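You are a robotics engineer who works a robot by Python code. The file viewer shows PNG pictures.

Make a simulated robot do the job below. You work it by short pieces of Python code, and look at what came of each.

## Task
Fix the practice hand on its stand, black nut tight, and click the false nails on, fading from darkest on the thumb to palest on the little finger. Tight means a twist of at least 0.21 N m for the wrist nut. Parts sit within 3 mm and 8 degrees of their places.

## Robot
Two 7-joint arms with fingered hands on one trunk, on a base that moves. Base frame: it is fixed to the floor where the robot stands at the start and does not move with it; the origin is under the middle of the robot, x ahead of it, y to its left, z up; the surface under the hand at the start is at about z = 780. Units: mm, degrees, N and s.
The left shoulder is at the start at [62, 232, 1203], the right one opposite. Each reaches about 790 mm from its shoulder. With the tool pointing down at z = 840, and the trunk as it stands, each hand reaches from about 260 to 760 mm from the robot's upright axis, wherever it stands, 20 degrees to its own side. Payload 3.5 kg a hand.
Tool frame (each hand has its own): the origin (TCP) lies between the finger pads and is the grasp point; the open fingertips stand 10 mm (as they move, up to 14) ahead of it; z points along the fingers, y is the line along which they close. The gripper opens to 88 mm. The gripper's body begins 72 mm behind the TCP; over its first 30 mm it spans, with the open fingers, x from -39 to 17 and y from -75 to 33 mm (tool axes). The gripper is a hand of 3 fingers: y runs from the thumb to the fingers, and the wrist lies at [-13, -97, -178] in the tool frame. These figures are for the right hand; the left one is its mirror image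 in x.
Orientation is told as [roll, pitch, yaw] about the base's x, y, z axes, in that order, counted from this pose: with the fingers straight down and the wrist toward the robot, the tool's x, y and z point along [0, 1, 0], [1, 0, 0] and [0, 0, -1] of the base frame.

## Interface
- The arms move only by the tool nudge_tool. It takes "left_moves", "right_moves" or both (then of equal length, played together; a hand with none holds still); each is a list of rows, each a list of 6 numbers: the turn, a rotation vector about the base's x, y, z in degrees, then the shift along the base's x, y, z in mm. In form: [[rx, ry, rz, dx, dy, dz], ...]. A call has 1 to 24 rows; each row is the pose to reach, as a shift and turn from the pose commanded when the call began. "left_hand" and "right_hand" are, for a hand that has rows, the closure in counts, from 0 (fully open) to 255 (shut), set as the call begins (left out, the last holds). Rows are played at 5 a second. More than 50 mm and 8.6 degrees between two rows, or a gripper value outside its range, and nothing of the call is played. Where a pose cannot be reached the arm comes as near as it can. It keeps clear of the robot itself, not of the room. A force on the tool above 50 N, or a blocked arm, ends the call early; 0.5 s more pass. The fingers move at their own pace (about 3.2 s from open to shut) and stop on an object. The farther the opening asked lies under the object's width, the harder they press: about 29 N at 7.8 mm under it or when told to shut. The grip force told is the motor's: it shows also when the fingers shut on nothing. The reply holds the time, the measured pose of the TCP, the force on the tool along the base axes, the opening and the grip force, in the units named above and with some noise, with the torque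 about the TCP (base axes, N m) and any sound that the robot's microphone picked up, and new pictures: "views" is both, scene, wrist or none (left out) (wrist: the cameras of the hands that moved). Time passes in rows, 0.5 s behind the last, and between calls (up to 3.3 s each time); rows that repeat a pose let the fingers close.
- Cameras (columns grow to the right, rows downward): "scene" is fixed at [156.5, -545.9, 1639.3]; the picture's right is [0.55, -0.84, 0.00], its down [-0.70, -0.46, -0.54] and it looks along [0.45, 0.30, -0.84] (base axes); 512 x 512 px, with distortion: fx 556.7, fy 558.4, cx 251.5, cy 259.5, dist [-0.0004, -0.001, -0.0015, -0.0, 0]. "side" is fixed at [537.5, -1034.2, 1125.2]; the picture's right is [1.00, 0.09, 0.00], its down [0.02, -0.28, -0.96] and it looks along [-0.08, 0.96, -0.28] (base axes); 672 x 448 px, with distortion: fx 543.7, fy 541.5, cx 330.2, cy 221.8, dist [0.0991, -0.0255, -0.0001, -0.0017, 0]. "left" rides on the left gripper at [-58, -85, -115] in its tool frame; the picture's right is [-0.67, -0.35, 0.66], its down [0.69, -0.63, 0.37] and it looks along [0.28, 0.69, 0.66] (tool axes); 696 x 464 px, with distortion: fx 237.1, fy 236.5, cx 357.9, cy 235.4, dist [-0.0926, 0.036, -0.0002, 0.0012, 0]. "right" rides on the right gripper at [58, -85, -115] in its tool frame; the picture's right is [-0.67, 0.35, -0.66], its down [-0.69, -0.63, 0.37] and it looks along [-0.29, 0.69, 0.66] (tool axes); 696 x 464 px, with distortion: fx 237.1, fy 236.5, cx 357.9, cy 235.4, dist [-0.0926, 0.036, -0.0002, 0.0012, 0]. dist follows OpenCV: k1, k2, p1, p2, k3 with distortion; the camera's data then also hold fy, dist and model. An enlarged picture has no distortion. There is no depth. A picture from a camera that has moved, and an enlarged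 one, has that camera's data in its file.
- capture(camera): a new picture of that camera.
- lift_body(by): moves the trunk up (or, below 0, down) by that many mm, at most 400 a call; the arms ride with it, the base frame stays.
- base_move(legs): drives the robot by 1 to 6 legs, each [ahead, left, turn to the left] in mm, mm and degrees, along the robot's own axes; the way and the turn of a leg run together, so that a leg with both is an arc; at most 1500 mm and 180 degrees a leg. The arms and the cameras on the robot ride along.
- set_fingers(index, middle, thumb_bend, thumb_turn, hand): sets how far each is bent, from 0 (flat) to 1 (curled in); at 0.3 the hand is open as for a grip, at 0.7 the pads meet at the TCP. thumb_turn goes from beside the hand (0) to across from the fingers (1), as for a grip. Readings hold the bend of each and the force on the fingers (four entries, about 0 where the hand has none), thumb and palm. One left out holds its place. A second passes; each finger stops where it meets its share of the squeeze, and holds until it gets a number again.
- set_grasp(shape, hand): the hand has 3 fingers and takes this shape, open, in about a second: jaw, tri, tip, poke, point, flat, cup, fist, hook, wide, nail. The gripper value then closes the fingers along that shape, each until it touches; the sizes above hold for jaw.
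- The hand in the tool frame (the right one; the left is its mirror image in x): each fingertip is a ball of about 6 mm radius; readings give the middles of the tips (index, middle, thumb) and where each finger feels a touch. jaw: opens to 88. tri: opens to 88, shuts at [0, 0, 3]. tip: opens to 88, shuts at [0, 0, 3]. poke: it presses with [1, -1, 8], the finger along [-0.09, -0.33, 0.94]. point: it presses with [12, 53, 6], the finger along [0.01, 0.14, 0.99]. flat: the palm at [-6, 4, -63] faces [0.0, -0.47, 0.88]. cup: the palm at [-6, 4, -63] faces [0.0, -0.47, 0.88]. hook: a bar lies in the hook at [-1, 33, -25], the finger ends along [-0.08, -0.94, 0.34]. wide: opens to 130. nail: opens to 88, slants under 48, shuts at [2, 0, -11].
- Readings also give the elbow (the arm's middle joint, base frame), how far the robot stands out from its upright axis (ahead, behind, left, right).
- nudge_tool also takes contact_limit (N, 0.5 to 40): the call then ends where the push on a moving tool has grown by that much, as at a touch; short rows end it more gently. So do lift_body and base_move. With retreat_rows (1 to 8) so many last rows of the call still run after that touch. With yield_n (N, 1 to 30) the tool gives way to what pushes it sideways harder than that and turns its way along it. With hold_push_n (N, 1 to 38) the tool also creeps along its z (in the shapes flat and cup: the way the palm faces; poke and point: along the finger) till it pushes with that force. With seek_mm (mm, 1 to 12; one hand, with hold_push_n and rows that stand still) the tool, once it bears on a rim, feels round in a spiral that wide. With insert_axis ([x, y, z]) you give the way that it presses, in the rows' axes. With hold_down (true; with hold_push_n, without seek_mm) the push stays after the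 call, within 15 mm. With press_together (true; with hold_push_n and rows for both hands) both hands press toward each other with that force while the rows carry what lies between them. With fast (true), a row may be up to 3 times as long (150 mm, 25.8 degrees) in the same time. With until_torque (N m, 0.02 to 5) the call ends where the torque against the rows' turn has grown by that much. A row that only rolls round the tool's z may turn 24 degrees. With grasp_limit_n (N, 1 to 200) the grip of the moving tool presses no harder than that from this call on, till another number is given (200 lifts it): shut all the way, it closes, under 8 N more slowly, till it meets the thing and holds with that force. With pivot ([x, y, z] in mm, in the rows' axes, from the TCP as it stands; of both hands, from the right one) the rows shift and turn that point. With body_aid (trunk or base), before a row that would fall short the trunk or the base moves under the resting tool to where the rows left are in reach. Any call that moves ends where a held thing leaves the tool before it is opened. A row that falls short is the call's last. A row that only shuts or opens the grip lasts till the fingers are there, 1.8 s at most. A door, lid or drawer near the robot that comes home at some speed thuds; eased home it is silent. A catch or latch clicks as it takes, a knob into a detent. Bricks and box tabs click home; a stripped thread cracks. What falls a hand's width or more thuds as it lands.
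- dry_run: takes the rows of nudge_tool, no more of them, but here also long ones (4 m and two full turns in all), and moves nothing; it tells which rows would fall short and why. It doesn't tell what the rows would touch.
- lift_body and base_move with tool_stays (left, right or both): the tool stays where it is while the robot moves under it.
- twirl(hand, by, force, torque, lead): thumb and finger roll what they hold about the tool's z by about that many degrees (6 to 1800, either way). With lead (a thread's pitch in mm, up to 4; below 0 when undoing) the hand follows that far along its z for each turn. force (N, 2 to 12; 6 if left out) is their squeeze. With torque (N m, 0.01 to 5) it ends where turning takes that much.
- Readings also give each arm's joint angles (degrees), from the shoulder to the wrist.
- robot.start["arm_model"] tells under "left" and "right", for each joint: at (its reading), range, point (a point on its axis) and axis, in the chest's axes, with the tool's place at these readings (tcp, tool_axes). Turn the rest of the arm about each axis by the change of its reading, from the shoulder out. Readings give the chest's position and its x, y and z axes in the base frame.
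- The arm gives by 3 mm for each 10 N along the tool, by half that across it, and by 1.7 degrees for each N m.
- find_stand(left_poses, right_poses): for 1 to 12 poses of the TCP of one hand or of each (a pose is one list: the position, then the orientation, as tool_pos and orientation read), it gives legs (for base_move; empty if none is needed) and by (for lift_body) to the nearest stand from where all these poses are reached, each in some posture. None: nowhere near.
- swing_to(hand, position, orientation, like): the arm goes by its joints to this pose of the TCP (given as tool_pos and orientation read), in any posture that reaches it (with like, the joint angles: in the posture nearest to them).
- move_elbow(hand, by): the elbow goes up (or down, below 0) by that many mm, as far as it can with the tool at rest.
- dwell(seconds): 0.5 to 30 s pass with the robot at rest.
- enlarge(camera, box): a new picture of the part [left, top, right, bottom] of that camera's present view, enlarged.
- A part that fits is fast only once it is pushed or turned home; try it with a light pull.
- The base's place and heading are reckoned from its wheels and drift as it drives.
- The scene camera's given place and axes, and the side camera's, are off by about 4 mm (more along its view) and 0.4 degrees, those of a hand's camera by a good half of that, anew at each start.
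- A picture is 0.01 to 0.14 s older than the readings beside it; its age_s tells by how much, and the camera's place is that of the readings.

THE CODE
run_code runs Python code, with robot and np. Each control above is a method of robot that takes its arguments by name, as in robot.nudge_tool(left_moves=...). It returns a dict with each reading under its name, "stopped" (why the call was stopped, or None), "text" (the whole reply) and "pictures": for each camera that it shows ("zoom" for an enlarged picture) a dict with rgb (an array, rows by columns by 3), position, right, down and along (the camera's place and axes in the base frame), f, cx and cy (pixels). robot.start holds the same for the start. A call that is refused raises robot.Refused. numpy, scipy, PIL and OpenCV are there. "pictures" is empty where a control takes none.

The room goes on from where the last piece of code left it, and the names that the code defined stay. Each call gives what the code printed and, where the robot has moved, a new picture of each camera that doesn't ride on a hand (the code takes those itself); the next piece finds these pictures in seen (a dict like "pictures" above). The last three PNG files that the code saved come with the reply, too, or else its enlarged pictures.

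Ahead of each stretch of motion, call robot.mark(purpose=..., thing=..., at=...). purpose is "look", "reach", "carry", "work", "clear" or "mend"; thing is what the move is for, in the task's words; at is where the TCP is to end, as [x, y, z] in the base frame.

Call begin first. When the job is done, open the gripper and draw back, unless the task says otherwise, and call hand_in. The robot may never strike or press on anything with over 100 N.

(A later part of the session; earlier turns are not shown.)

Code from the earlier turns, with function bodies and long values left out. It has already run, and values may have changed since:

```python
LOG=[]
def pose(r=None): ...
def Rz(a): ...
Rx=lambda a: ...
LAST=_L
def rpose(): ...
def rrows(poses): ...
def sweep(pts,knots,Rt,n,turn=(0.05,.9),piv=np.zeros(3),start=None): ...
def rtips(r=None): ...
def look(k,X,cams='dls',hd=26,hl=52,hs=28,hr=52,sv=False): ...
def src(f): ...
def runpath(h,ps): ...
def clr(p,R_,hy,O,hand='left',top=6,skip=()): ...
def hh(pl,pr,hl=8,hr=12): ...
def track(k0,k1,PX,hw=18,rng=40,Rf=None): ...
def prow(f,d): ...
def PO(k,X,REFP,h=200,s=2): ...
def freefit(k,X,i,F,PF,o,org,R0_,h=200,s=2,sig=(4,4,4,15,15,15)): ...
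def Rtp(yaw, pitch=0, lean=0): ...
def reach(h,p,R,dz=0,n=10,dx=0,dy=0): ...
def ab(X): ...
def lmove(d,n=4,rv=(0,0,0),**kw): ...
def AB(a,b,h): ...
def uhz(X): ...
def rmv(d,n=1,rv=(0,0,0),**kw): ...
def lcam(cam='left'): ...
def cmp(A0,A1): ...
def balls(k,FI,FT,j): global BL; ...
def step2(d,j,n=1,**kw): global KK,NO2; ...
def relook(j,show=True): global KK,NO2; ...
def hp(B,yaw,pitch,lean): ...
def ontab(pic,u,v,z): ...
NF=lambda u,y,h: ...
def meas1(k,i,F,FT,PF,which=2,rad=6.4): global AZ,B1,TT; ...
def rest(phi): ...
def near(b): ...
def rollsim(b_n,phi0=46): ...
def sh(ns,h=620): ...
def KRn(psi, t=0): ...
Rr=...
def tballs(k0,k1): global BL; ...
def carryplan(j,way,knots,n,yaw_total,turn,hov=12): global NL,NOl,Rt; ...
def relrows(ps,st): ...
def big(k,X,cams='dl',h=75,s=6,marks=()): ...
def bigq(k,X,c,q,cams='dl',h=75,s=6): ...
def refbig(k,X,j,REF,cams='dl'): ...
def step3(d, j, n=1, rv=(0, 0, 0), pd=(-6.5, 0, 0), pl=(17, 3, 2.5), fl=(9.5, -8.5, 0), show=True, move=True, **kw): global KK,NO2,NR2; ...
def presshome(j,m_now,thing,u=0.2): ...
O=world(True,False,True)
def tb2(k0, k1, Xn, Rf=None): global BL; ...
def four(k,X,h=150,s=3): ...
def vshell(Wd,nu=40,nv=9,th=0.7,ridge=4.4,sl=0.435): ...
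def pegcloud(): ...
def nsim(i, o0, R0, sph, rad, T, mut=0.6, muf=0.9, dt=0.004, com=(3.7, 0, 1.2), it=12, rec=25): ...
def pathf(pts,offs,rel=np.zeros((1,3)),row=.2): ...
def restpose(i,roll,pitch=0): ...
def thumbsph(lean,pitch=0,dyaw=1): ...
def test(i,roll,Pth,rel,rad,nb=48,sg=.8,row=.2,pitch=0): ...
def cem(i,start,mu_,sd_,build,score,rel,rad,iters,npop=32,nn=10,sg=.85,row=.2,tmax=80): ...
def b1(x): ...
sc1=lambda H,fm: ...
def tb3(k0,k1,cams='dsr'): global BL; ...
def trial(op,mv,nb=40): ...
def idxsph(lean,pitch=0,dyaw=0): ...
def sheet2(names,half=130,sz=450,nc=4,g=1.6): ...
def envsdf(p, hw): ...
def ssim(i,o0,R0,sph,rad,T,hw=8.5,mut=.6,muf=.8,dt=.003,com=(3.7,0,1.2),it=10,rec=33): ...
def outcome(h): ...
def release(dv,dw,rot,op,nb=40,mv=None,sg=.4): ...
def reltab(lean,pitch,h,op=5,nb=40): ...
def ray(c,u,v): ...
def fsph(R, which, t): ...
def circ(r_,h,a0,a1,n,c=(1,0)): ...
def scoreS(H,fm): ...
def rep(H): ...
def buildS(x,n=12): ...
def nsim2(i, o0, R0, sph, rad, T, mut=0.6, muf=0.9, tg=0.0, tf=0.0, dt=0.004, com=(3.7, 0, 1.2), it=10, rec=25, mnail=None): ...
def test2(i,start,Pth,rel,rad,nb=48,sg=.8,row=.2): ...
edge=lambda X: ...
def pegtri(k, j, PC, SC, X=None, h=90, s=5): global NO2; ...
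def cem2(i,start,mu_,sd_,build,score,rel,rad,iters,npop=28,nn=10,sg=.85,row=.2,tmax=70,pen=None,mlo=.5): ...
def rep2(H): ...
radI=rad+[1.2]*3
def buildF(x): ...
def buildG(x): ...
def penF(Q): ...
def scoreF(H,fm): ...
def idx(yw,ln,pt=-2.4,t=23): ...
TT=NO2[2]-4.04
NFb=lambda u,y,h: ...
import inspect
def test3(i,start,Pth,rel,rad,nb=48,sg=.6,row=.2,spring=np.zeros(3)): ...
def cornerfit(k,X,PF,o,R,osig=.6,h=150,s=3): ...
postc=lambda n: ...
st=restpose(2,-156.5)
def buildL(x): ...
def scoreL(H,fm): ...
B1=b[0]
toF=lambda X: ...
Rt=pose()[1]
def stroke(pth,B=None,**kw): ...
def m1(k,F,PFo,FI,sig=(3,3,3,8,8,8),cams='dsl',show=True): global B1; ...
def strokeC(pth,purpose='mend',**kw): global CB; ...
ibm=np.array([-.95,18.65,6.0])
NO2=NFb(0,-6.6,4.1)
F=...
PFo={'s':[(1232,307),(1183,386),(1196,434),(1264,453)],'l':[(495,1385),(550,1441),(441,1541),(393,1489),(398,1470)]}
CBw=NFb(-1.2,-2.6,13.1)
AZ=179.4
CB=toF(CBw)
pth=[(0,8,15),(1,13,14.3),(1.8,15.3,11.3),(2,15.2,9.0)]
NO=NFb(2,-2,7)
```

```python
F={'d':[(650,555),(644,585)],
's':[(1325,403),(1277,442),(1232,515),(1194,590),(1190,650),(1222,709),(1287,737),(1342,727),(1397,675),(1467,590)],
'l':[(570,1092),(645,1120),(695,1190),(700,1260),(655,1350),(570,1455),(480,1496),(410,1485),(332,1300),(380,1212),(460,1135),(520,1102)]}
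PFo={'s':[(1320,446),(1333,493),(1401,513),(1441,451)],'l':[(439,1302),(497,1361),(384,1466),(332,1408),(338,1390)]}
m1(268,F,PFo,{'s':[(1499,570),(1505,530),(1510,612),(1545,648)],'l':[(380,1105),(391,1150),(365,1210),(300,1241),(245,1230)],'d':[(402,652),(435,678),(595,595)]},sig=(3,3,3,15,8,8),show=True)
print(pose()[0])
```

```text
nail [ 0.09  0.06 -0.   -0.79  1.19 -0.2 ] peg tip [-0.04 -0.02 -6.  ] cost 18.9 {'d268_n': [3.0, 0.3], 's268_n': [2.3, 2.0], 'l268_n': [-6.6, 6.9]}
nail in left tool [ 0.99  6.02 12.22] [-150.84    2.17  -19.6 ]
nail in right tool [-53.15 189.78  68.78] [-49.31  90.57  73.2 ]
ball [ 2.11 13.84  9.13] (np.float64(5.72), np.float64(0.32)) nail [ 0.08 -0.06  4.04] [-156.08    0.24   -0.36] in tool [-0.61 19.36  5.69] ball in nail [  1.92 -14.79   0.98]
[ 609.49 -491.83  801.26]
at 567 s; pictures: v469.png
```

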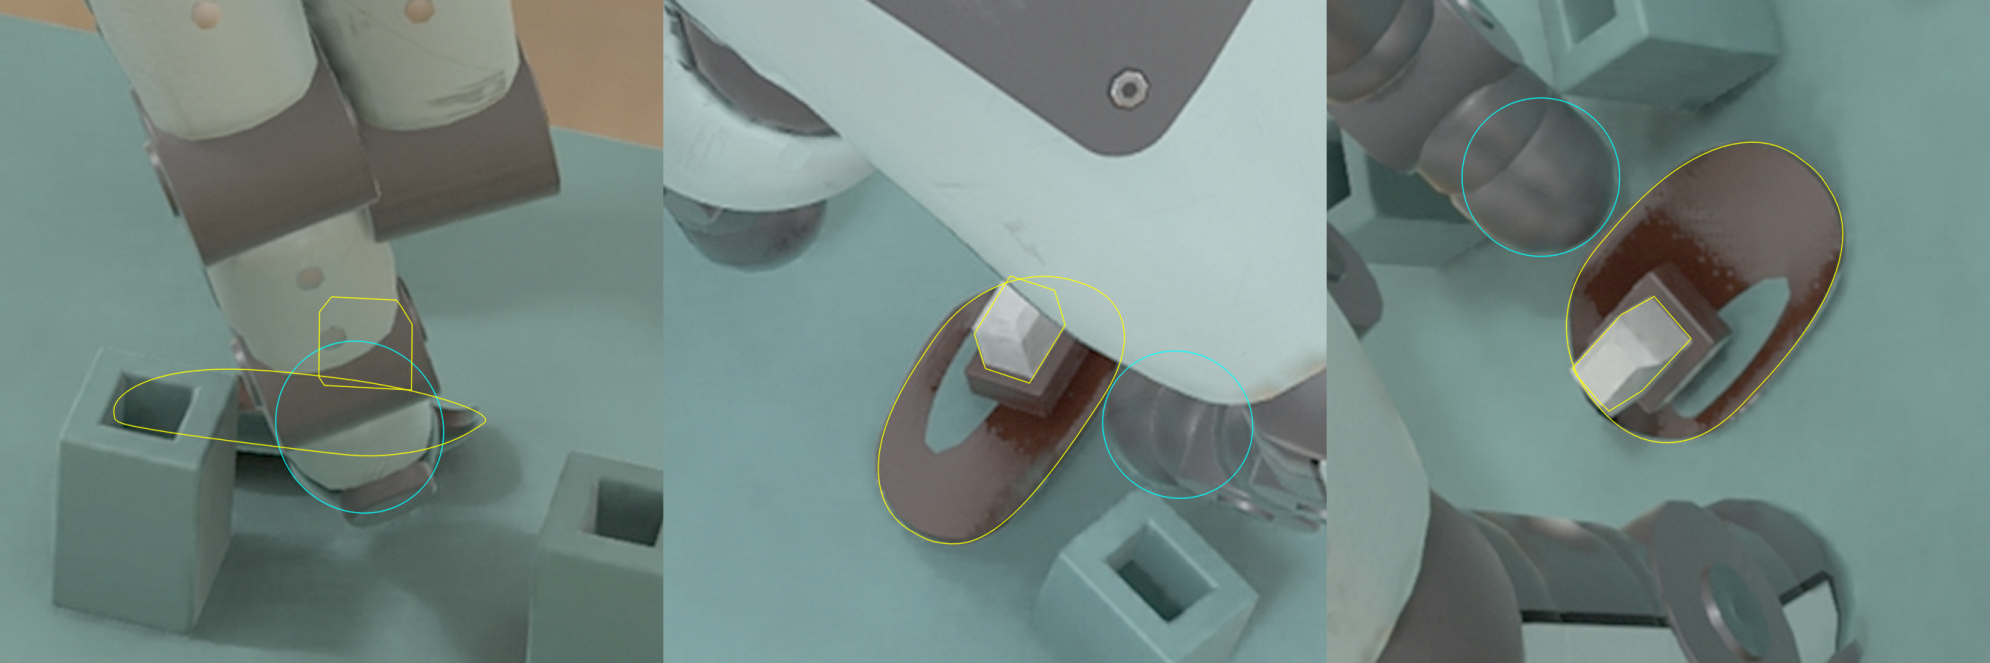

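```python
strokeC([(2,15.5,7.5),(2,14.8,6.6),(2.1,13.2,6.5),(2.2,11.6,7.4)])
look(269,NO,'dlsr',hd=34);four(269,NO)
```

```text
t: 568.7 | tool_pos: [607.9, -489.5, 800.1] | orientation: [14.0, 3.5, -85.8] | wrist_force: [-0.5, -0.9, 0.5] | ft_torque: [0.0, -0.02, 0.07] | finger_gap: 24.7 | gripper_force: 0.0 | finger forces: [0.6, 0.0, 0.0, 0.0, 0.0, 0.0] | fingertips: [[-0.1, 19.3, 3.9], [7.2, -2.9, -40.7], [0.1, -19.0, 1.5]] | touch: [[-6.3, 22.1, -3.9], -, -] | joint angles: [58.2, 4.5, -40.4, 37.8, 68.0, -52.9, -35.1]
by readings [ 4.08 10.2   7.21]
at 569 s; pictures: scene, side, v470.png
```

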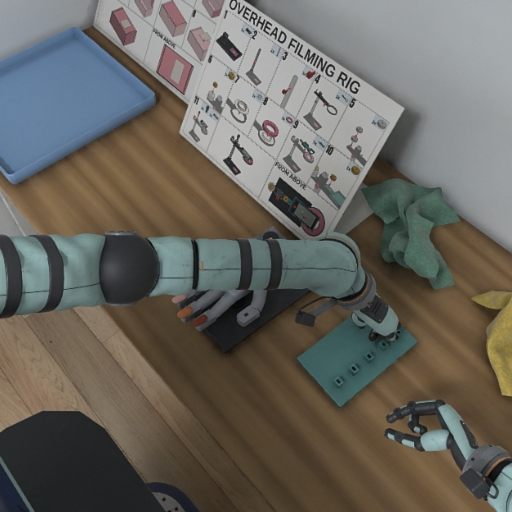

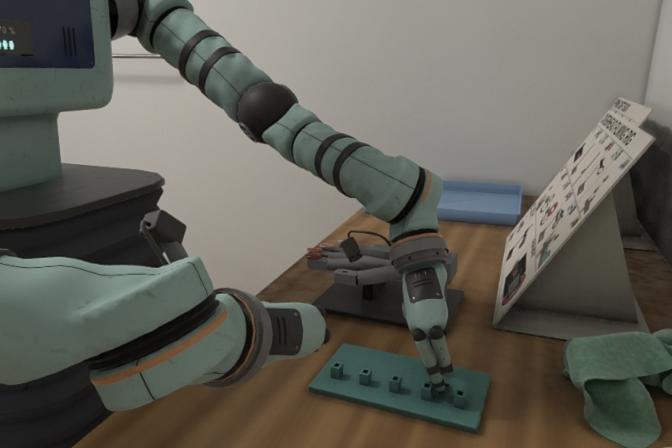

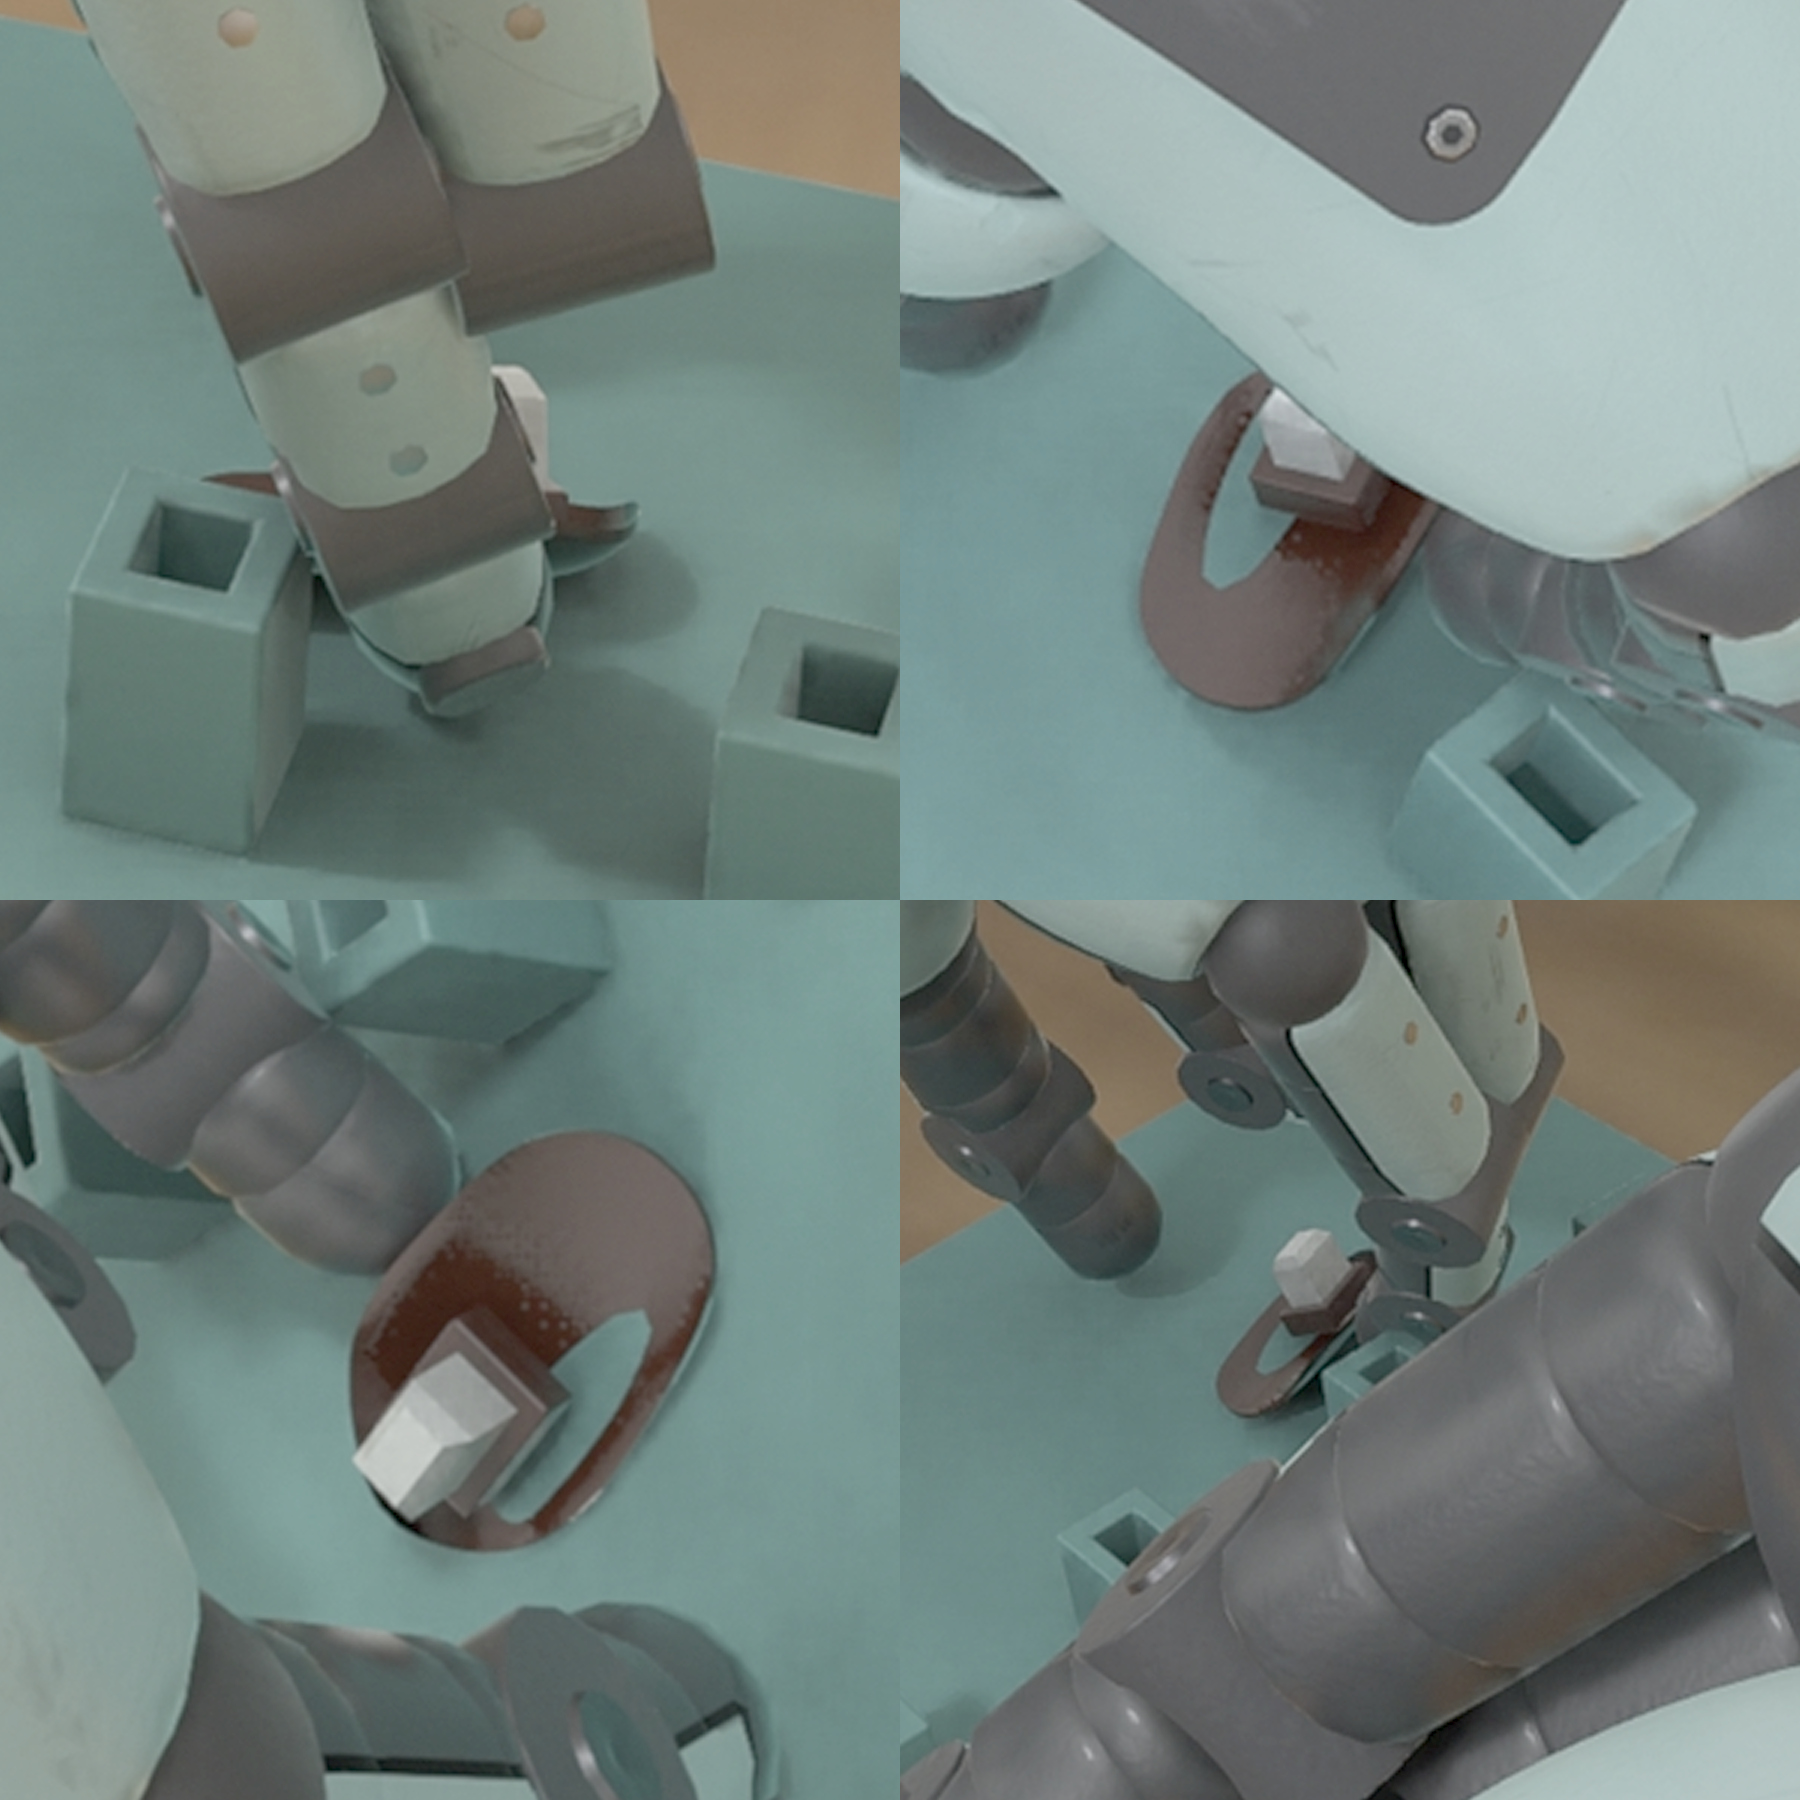

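```python
NO2=NO2+Rz(AZ)@[.5,-3.5,0]
F={'d':[(637,505),(635,530),(205,478)],
's':[(1255,373),(1215,405),(1178,470),(1143,560),(1143,625),(1180,685),(1245,711),(1300,696),(1345,645),(1405,560)],
'l':[(590,1131),(665,1163),(710,1235),(713,1300),(675,1390),(590,1510),(490,1551),(430,1540),(351,1345),(395,1260),(480,1173),(535,1141)]}
PFo={'s':[(1259,414),(1273,463),(1343,479)],'l':[(457,1350),(518,1409),(410,1521),(354,1463),(360,1445)],'d':[(528,369),(546,400),(547,480),(505,366)]}
m1(269,F,PFo,{'s':[(1422,580),(1432,620),(1467,655)],'l':[(447,1135),(460,1175),(372,1276),(315,1265),(270,1235)],'d':[(358,652),(392,680),(552,595)]},sig=(3,3,3,15,8,8),show=True)
print(pose()[0])
```

```text
nail [-0.31  0.7  -0.39  0.87 -1.69 -3.86] peg tip [-0.12  0.78 -6.38] cost 22.4 {'d269_n': [2.6, 0.5], 's269_n': [2.4, 1.5], 'l269_n': [-10.9, 4.1]}
nail in left tool [ 2.87  4.66 11.07] [-150.63   -3.74  -18.66]
nail in right tool [-50.65 191.07  72.16] [-50.11  87.27  70.18]
ball [ 3.71 10.03  6.53] (np.float64(5.8), np.float64(0.34)) nail [ 0.27 -4.35  4.11] [-155.25    0.22    3.86] in tool [-0.75 18.55  6.76] ball in nail [  4.39 -13.85   3.7 ]
[ 607.9  -488.88  799.67]
at 569 s; pictures: v471.png
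```

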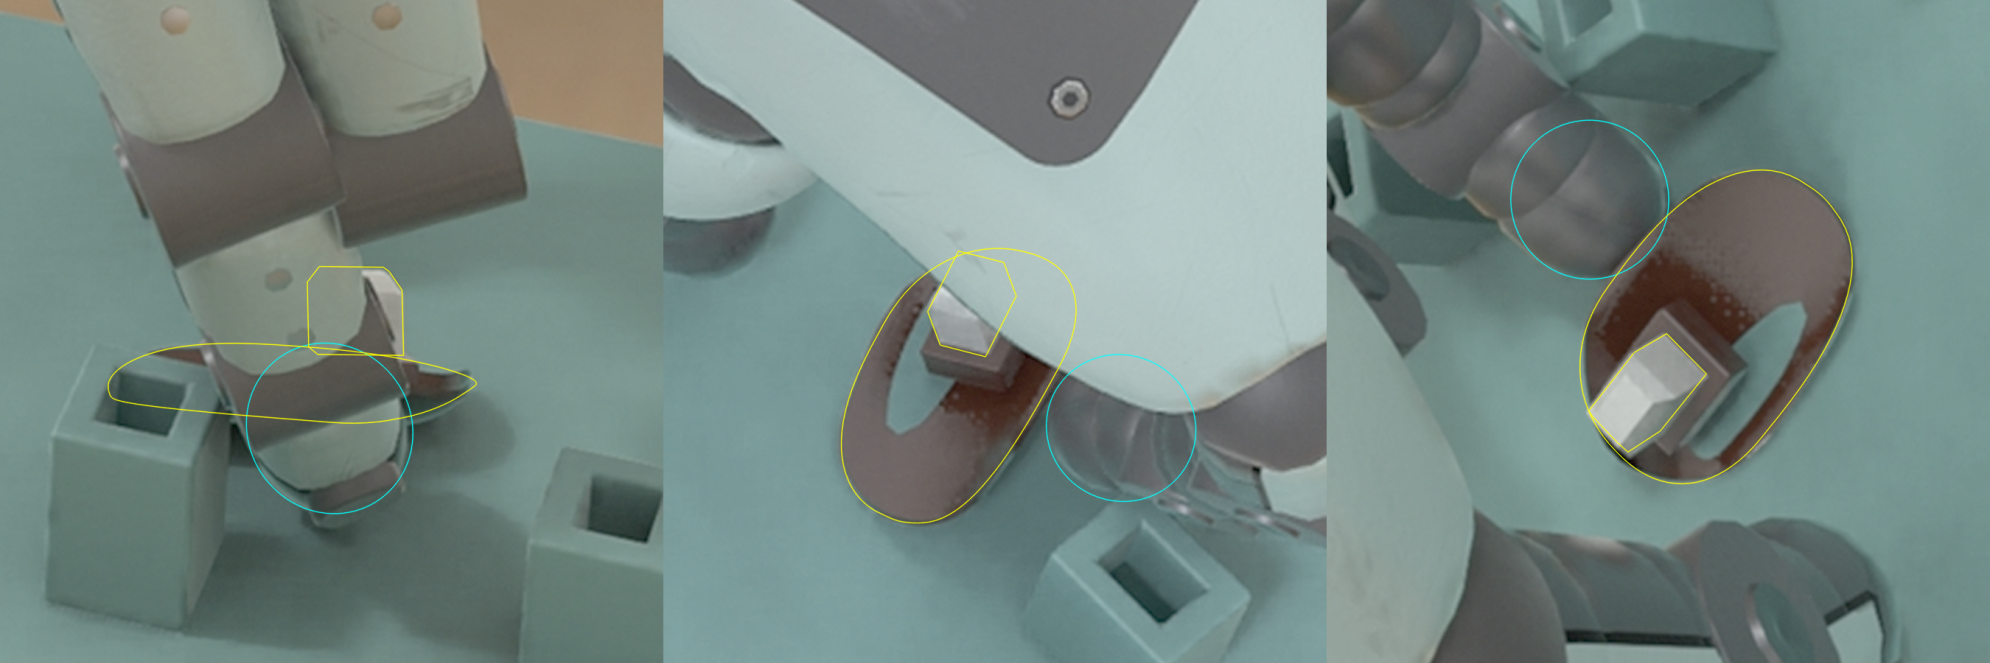

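```python
CBw=NFb(*CB);AZ=183.3;NOb=np.r_[NO2[:2],785.3];s1=toF(B1);print(s1,toF(CBw));relI=idx(-86,-14,3.5,20)
s1=np.array([4.2,14,6.6])
for nm,pth in {'a':[s1,(4,12.3,7.3),(3.6,9.5,10.2),(3.3,5,13.4),(3,-1,15.6),(3,-7,16)],
 'b':[s1,(4,12,7),(3.6,8.5,9.3),(3.3,3.5,12.3),(3,-2.5,14.8),(3,-8.5,15.8)],
 'c':[s1,(4,12.3,8),(3.6,10,11.2),(3.3,6,14.4),(3,0,16.6),(3,-6,17)]}.items():
    H,fm,of,pr=test3(2,st,np.array(pth),relI,radI,nb=96,sg=.6)
    print(nm);rep2(H);print(np.percentile(fm,[50,90]),np.median(H[:,:,3],1).round())
    ok=np.abs(H[-1,:,3])<88;print('ok',ok.mean(),np.c_[of,pr][ok].mean(0).round(2),'bad',np.c_[of,pr][~ok].mean(0).round(2))
```

```text
[ 4.41 14.12  6.5 ] [ 3.01 15.78  7.37]
a
  side- 1.0 az [-2.  0.  1.  2. 17.] pos [  0.1 -16.1] [0.4 0.9] roll -43.0
[0.06 0.09] [-156. -155. -149. -142. -133. -123. -111.  -99.  -86.  -56.  -41.  -42.  -43.  -43.  -43.]
code555:8: RuntimeWarning: Mean of empty slice.
  ok=np.abs(H[-1,:,3])<88;print('ok',ok.mean(),np.c_[of,pr][ok].mean(0).round(2),'bad',np.c_[of,pr][~ok].mean(0).round(2))
numpy/_core/_methods.py:136: RuntimeWarning: invalid value encountered in divide
  ret = um.true_divide(
ok 1.0 [ 0.05 -0.07 -0.05  0.93  1.26  0.77  4.37  2.76] bad [nan nan nan nan nan nan nan nan]
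b
  side- 0.97 az [-4.  1.  2.  3. 19.] pos [  0.  -18.3] [0.5 1.4] roll -43.0
[0.09 0.12] [-156. -155. -151. -146. -137. -127. -114. -101.  -88.  -69.  -41.  -42.  -43.  -43.  -43.]
ok 0.96875 [-0.04  0.05  0.03  0.97  1.26  0.74  4.49  2.72] bad [-0.04 -0.39 -1.13  0.66  1.15  0.6   4.24  2.42]
c
  side- 0.97 az [-2. -0.  1.  2.  9.] pos [  0.2 -14.8] [0.4 0.5] roll -43.0
  flip 0.03 az [-2. -1. -0.  0.  0.] pos [ 0.1 -0.4] [0.1 0.6] roll -157.0
[0.03 0.06] [-156. -153. -147. -140. -131. -121. -109.  -98.  -86.  -64.  -40.  -42.  -43.  -43.  -43.]
ok 0.96875 [ 0.04 -0.11 -0.02  0.93  1.23  0.71  4.19  2.51] bad [0.44 0.88 0.58 0.98 1.33 0.81 5.03 2.67]
at 569 s; pictures: none, as the robot has not moved
```

```python
CB=np.array([4.0,14.6,6.9])
strokeC([(3.8,12.3,7.3),(3.5,9.5,10.1),(3.3,5,13.2),(3,-1,15.4),(3,-7,15.8)]);NO=NFb(3,-13,7)
look(270,NO,'dlsr',hd=34);four(270,NO)
```

```text
t: 570.2 | tool_pos: [608.0, -467.3, 809.9] | orientation: [14.0, 3.5, -85.8] | wrist_force: [0.3, 0.4, 0.3] | ft_torque: [0.01, -0.03, -0.01] | finger_gap: 25.0 | gripper_force: 0.0 | finger forces: [0.1, 0.0, 0.1, 0.0, 0.0, 0.0] | fingertips: [[0.2, 20.2, 4.4], [7.2, -2.9, -40.7], [0.1, -19.0, 1.5]] | joint angles: [54.4, 9.6, -40.4, 48.4, 67.5, -57.7, -30.0]
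by readings [ 3.53 -8.62 16.91]
at 570 s; pictures: scene, side, v472.png
```

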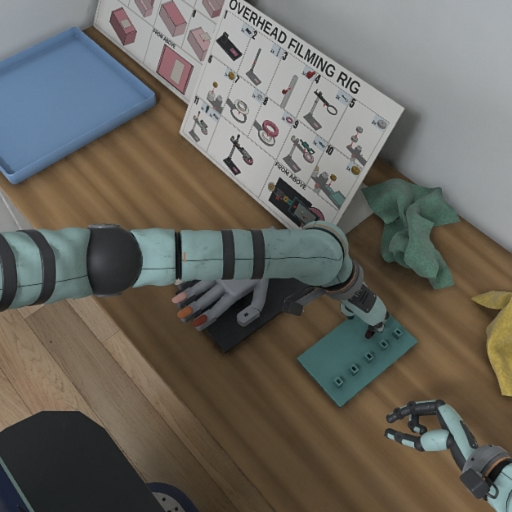

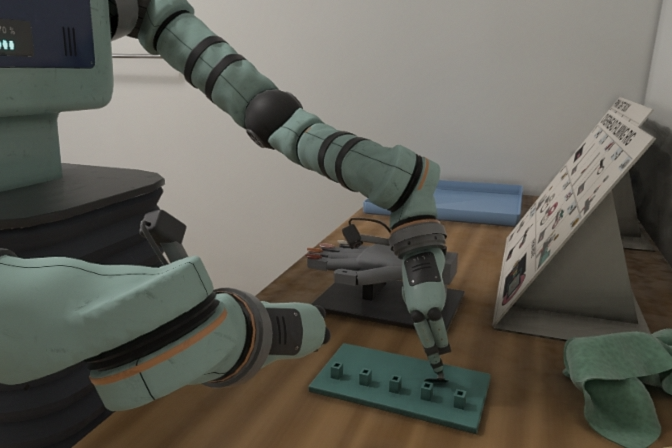

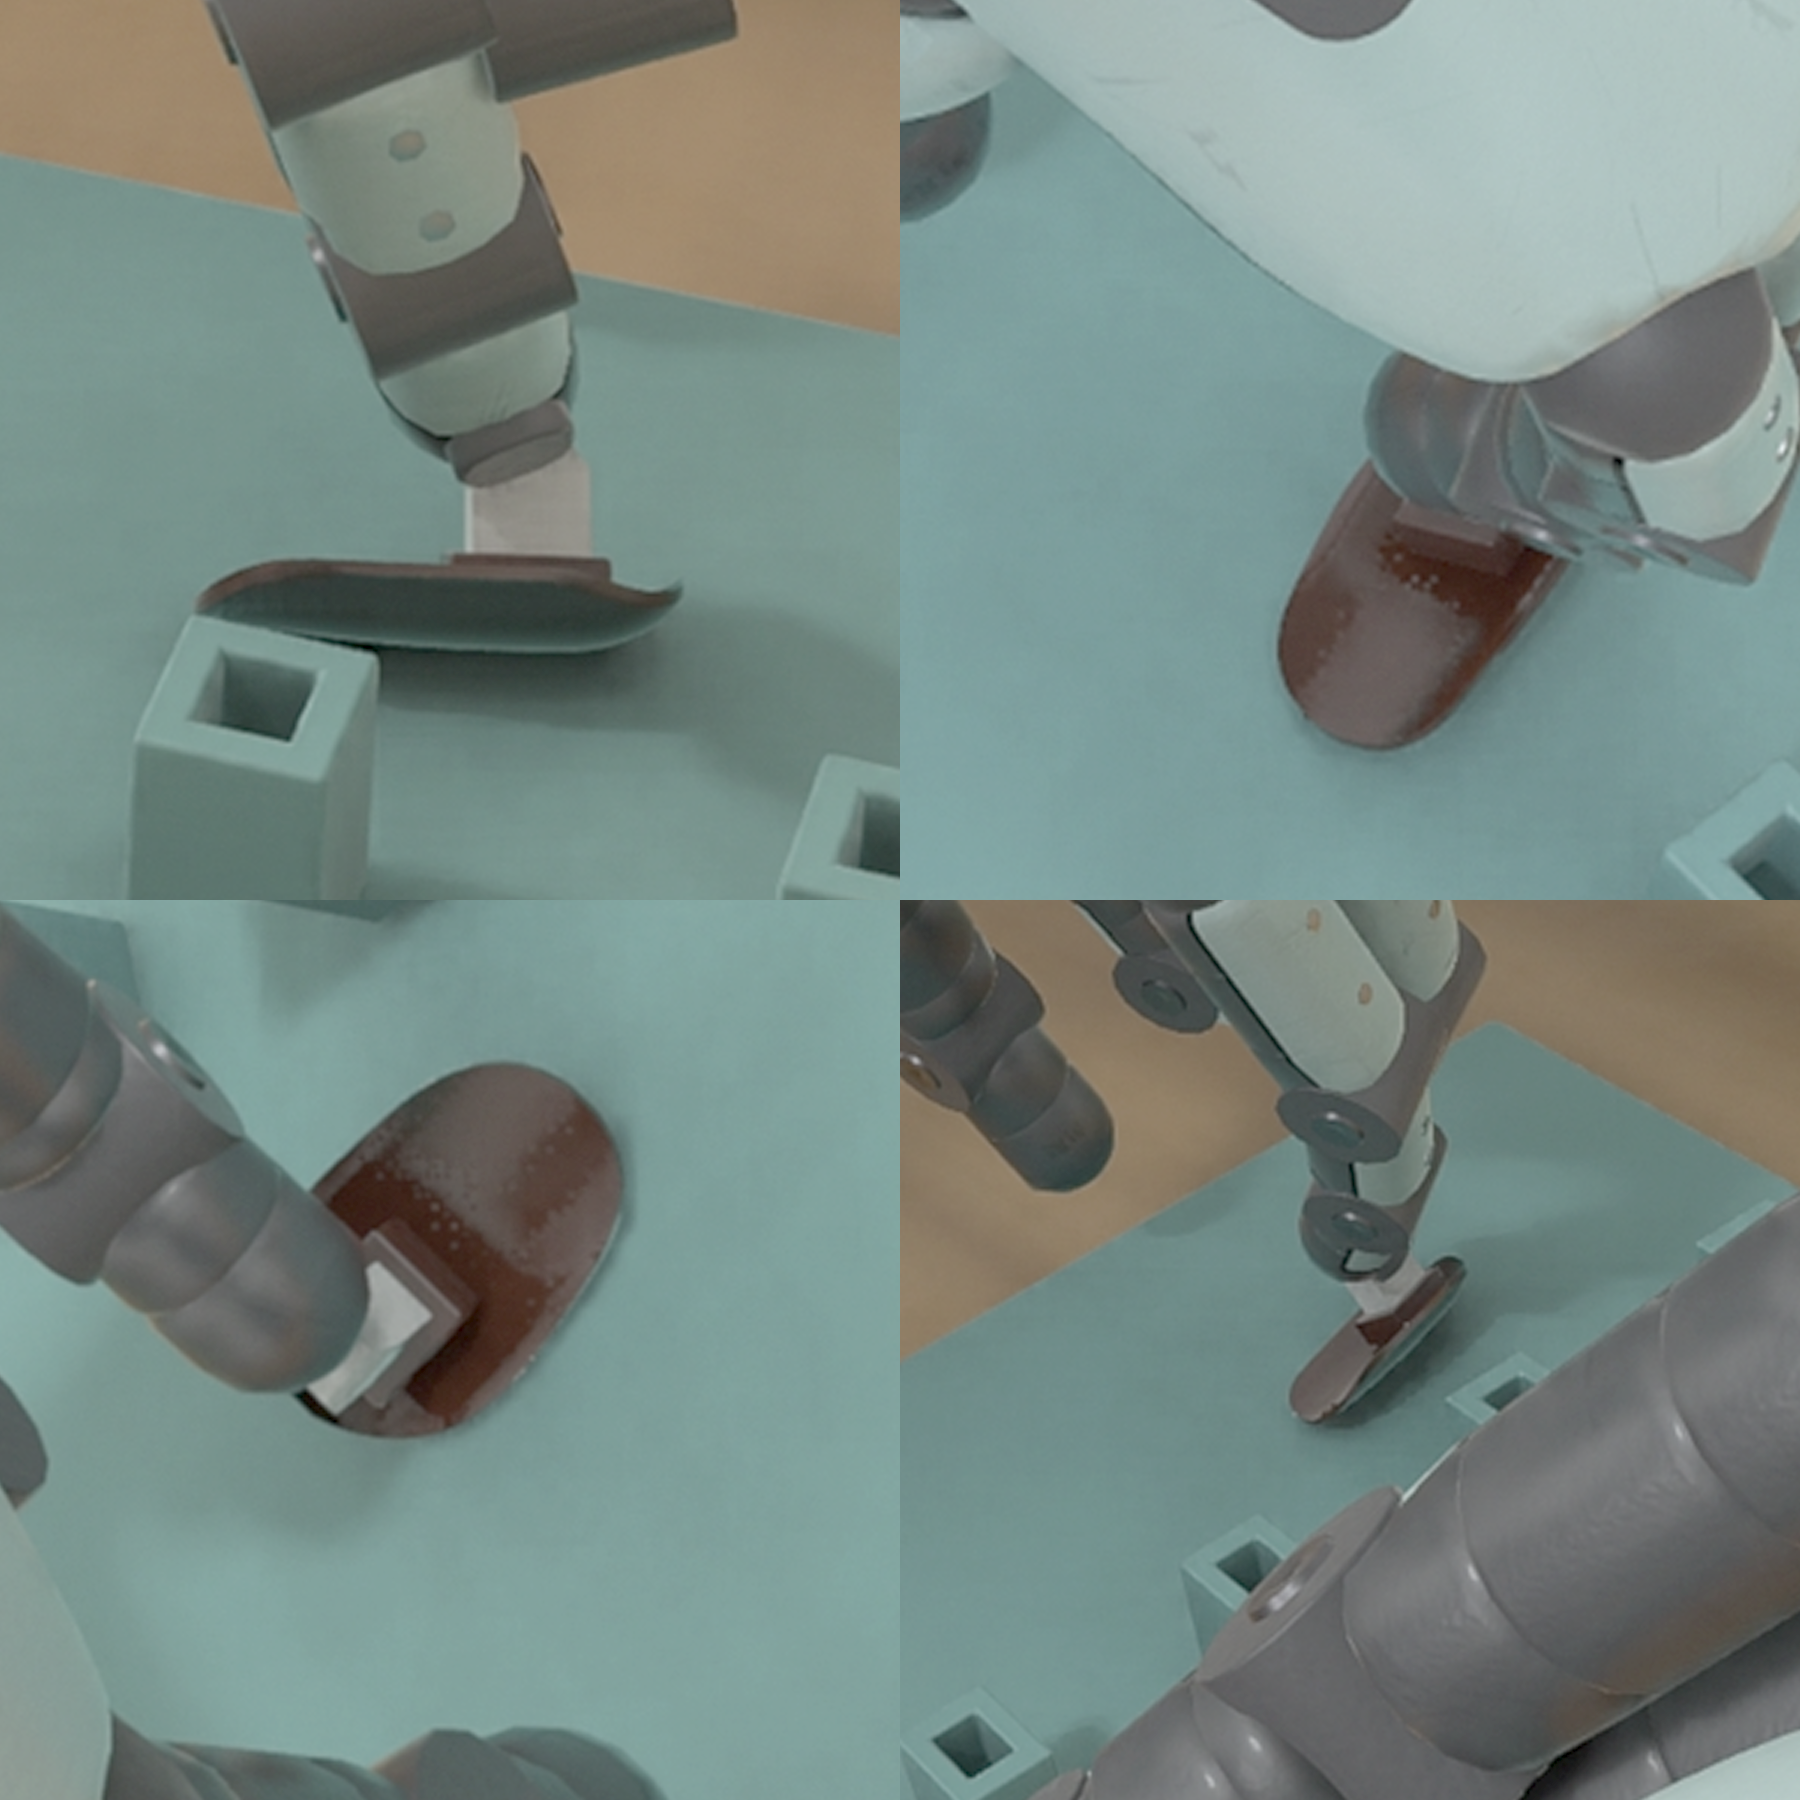

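```python
NO2=NFb(0,-6,4.6);NR2=Rz(183)@Rx(-150)
F={'d':[(682,583),(678,605),(196,607),(240,573),(300,561)],
's':[(1345,495),(1305,575),(1279,645),(1288,695),(1325,733),(1380,749),(1430,733),(1475,685),(1535,605)],
'l':[(505,1061),(575,1092),(618,1155),(621,1215),(585,1290),(505,1398),(405,1438),(340,1425),(345,1160),(400,1105),(450,1073)]}
PFo={'l':[(379,1262),(433,1316),(335,1416)],'d':[(466,500),(467,550),(593,553),(588,470)]}
m1(270,F,PFo,{'s':[(1365,410),(1375,378),(1395,355),(1372,460),(1405,495)],'l':[(360,1250),(371,1300),(335,1368),(275,1393),(220,1380)],'d':[(392,420),(425,450),(580,370)]},sig=(3,3,3,15,8,8),show=True)
print(pose()[0])
```

```text
nail [-0.12  0.01 -0.41  1.19 -0.29  3.41] peg tip [-0.1   0.14 -6.41] cost 14.9 {'d270_n': [2.3, 0.4], 's270_n': [2.3, 1.3], 'l270_n': [-6.3, 6.1]}
nail in left tool [-0.28 21.87 18.18] [-143.95   -0.02  -16.65]
nail in right tool [-46.59 192.74  76.37] [-43.4   92.35  67.1 ]
ball [ 3.14 -7.84 16.44] (np.float64(5.77), np.float64(0.31)) nail [-0.13 -6.21  4.95] [-148.85    1.96   -3.11] in tool [-0.63 19.48  6.37] ball in nail [  2.95  -4.76 -10.67]
[ 607.77 -465.96  809.29]
at 570 s; pictures: v473.png
```

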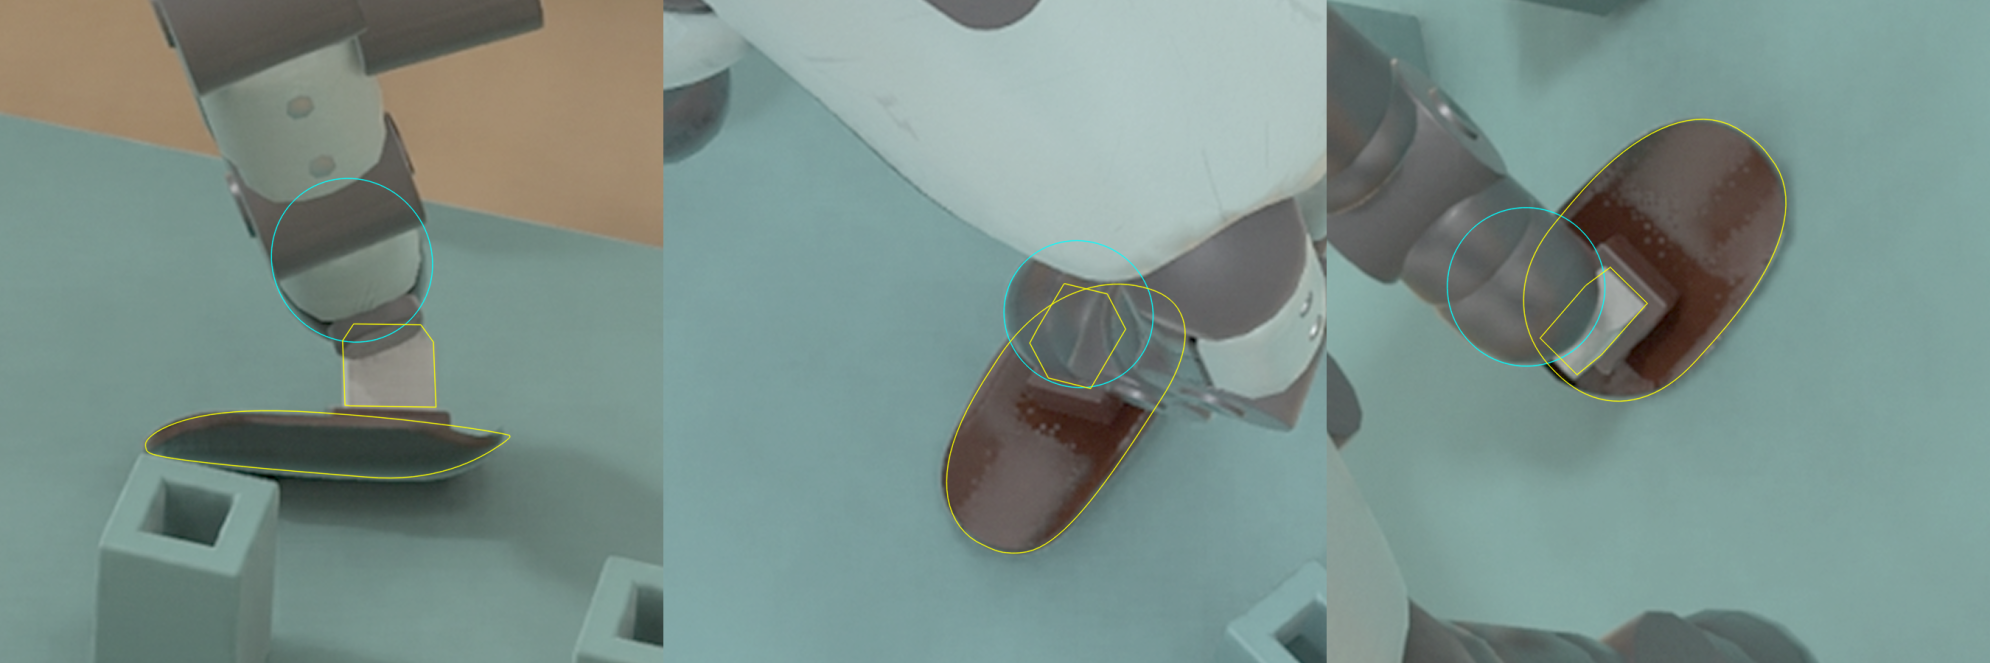

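```python
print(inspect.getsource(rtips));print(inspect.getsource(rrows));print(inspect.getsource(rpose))
CBw=NFb(*CB);AZ=180.5;piv_=NO2+NR2@[0,7.87,.98];NOb=np.r_[piv_[:2],785.3];CB=toF(CBw);print('pivot',piv_,'CB',CB,'ball',toF(B1))
O['brown']=[np.r_[NFb(4.8,7,0)[:2],TT+5.5],Rz(AZ),np.array([13.6,7.2,5.5])]
for k_ in('post0','post1','post2','post3','post4','tray'): O[k_][0]=O[k_][0]+[-.6,.3,0]
pr,Rr=rpose();print((rtips()-pr)@Rr)
rb=np.array([0,-1.75,4.9])
for yw,ln,pt in((5,-50,0),(5,-56,0),(5,-45,0)):
    RR=Rtp(yw,pt,ln)
    for y,h in((26,16),(22,12),(15,11),(7,12)):
        p=NFb(3.7,y,h)-RR@rb;print(yw,ln,y,h,clr(p,RR,9,O,'right',top=4),hh([pose()],[(p,RR)],19.8,9))
    ps=sweep([NFb(45,50,50),NFb(3.7,26,18)],[0,.7,1],RR,12,piv=rb,start=(pr,Rr));print(runpath('right',ps),[clr(p,R,9,O,'right',top=1)[0] for p,R in ps][-5:],hh([pose()]*12,ps,19.8,9))
```

```text
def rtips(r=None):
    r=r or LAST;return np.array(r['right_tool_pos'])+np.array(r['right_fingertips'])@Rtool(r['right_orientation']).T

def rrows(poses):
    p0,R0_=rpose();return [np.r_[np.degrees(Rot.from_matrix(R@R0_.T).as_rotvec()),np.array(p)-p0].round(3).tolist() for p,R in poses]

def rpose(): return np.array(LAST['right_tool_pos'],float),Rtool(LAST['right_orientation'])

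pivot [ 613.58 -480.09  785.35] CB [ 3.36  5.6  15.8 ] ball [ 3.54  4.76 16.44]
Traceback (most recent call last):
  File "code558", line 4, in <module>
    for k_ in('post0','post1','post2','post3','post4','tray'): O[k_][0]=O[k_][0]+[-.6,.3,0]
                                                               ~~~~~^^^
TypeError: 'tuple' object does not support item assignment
at 570 s; pictures: none, as the robot has not moved
```

```python
for k_ in('post0','post1','post2','post3','post4','tray'): O[k_]=(O[k_][0]+[-.6,.3,0],O[k_][1],O[k_][2])
pr,Rr=rpose();print((rtips()-pr)@Rr)
rb=np.array([0,-1.75,4.9])
for yw,ln,pt in((5,-50,0),(5,-56,0),(5,-45,0)):
    RR=Rtp(yw,pt,ln)
    for y,h in((26,16),(22,12),(15,11),(7,12)):
        p=NFb(3.7,y,h)-RR@rb;print(yw,ln,y,h,clr(p,RR,9,O,'right',top=4),hh([pose()],[(p,RR)],19.8,9))
    ps=sweep([NFb(45,50,50),NFb(3.7,26,18)],[0,.7,1],RR,12,piv=rb,start=(pr,Rr));print(runpath('right',ps),[clr(p,R,9,O,'right',top=1)[0] for p,R in ps][-5:],hh([pose()]*12,ps,19.8,9))
```

```text
[[  1.    7.5   3. ]
 [ -7.   -2.5 -40.1]
 [  0.1 -11.    1.9]]
5 -50 26 16 [(-0.8, 't0', 'post3'), (-0.4, 'tnail', 'post3'), (4.3, 'tj', 'post3'), (4.9, 'inail', 'brown')] [10]
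5 -50 22 12 [(-1.7, 't0', 'post3'), (0.3, 'tj', 'post3'), (0.7, 'tnail', 'brown'), (0.9, 'i0', 'brown')] [7]
5 -50 15 11 [(-3.4, 'i0', 'brown'), (-3.1, 't0', 'brown'), (-1.9, 'tnail', 'brown'), (-0.7, 'tj', 'post3')] [3]
5 -50 7 12 [(-5.0, 't0', 'brown'), (-3.9, 'i0', 'brown'), (-2.2, 'tnail', 'brown'), (1.5, 'inail', 'brown')] [1]
err 12 minmg 9 endmg 9 zw 918 q [ 59.   8. -31.  11. 127. -55. -24.] elb [ 276. -610. 1071.] wr [ 515. -656.  918.] [(28.2, 'inail', 'post3'), (18.2, 'inail', 'post3'), (9.8, 't0', 'post3'), (1.6, 'tnail', 'post3'), (-0.1, 't0', 'post3')] [119, 109, 94, 77, 60, 44, 33, 20, 13, 11, 9, 8]
5 -56 26 16 [(-1.3, 't0', 'post3'), (-0.6, 'tnail', 'post3'), (2.9, 'tj', 'post3'), (5.3, 'inail', 'brown')] [9]
5 -56 22 12 [(-2.6, 't0', 'post3'), (-1.1, 'tj', 'post3'), (0.5, 'tnail', 'brown'), (0.8, 'i0', 'brown')] [7]
5 -56 15 11 [(-3.5, 'i0', 'brown'), (-3.5, 't0', 'brown'), (-2.1, 'tnail', 'brown'), (-1.4, 'tj', 'post3')] [2]
5 -56 7 12 [(-5.0, 't0', 'brown'), (-3.9, 'i0', 'brown'), (-2.1, 'tnail', 'brown'), (1.5, 'inail', 'brown')] [1]
err 20 minmg 9 endmg 9 zw 908 q [ 58.   9. -32.  11. 134. -57. -24.] elb [ 271. -613. 1065.] wr [ 507. -662.  908.] [(28.5, 'inail', 'post3'), (18.6, 'inail', 'post3'), (9.8, 't0', 'post3'), (2.3, 'tnail', 'post3'), (-0.2, 't0', 'post3')] [119, 109, 95, 77, 61, 45, 33, 20, 13, 11, 9, 8]
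5 -45 26 16 [(-0.8, 't0', 'post3'), (-0.3, 'tnail', 'post3'), (4.7, 'inail', 'brown'), (5.4, 'tj', 'post3')] [10]
5 -45 22 12 [(-1.7, 't0', 'post3'), (0.9, 'tnail', 'brown'), (1.0, 'i0', 'brown'), (1.3, 'inail', 'brown')] [7]
5 -45 15 11 [(-3.7, 'i0', 'brown'), (-3.1, 't0', 'brown'), (-1.9, 'tnail', 'brown'), (0.4, 'tj', 'post3')] [3]
5 -45 7 12 [(-4.9, 't0', 'brown'), (-3.9, 'i0', 'brown'), (-2.3, 'tnail', 'brown'), (1.5, 'inail', 'brown')] [1]
err 6 minmg 9 endmg 9 zw 927 q [ 60.   8. -32.  11. 123. -53. -23.] elb [ 279. -607. 1075.] wr [ 521. -649.  927.] [(28.1, 'inail', 'post3'), (18.0, 'inail', 'post3'), (9.8, 't0', 'post3'), (1.0, 'tnail', 'post3'), (0.2, 't0', 'post3')] [119, 109, 94, 77, 60, 44, 32, 21, 14, 11, 9, 8]
at 570 s; pictures: none, as the robot has not moved
```

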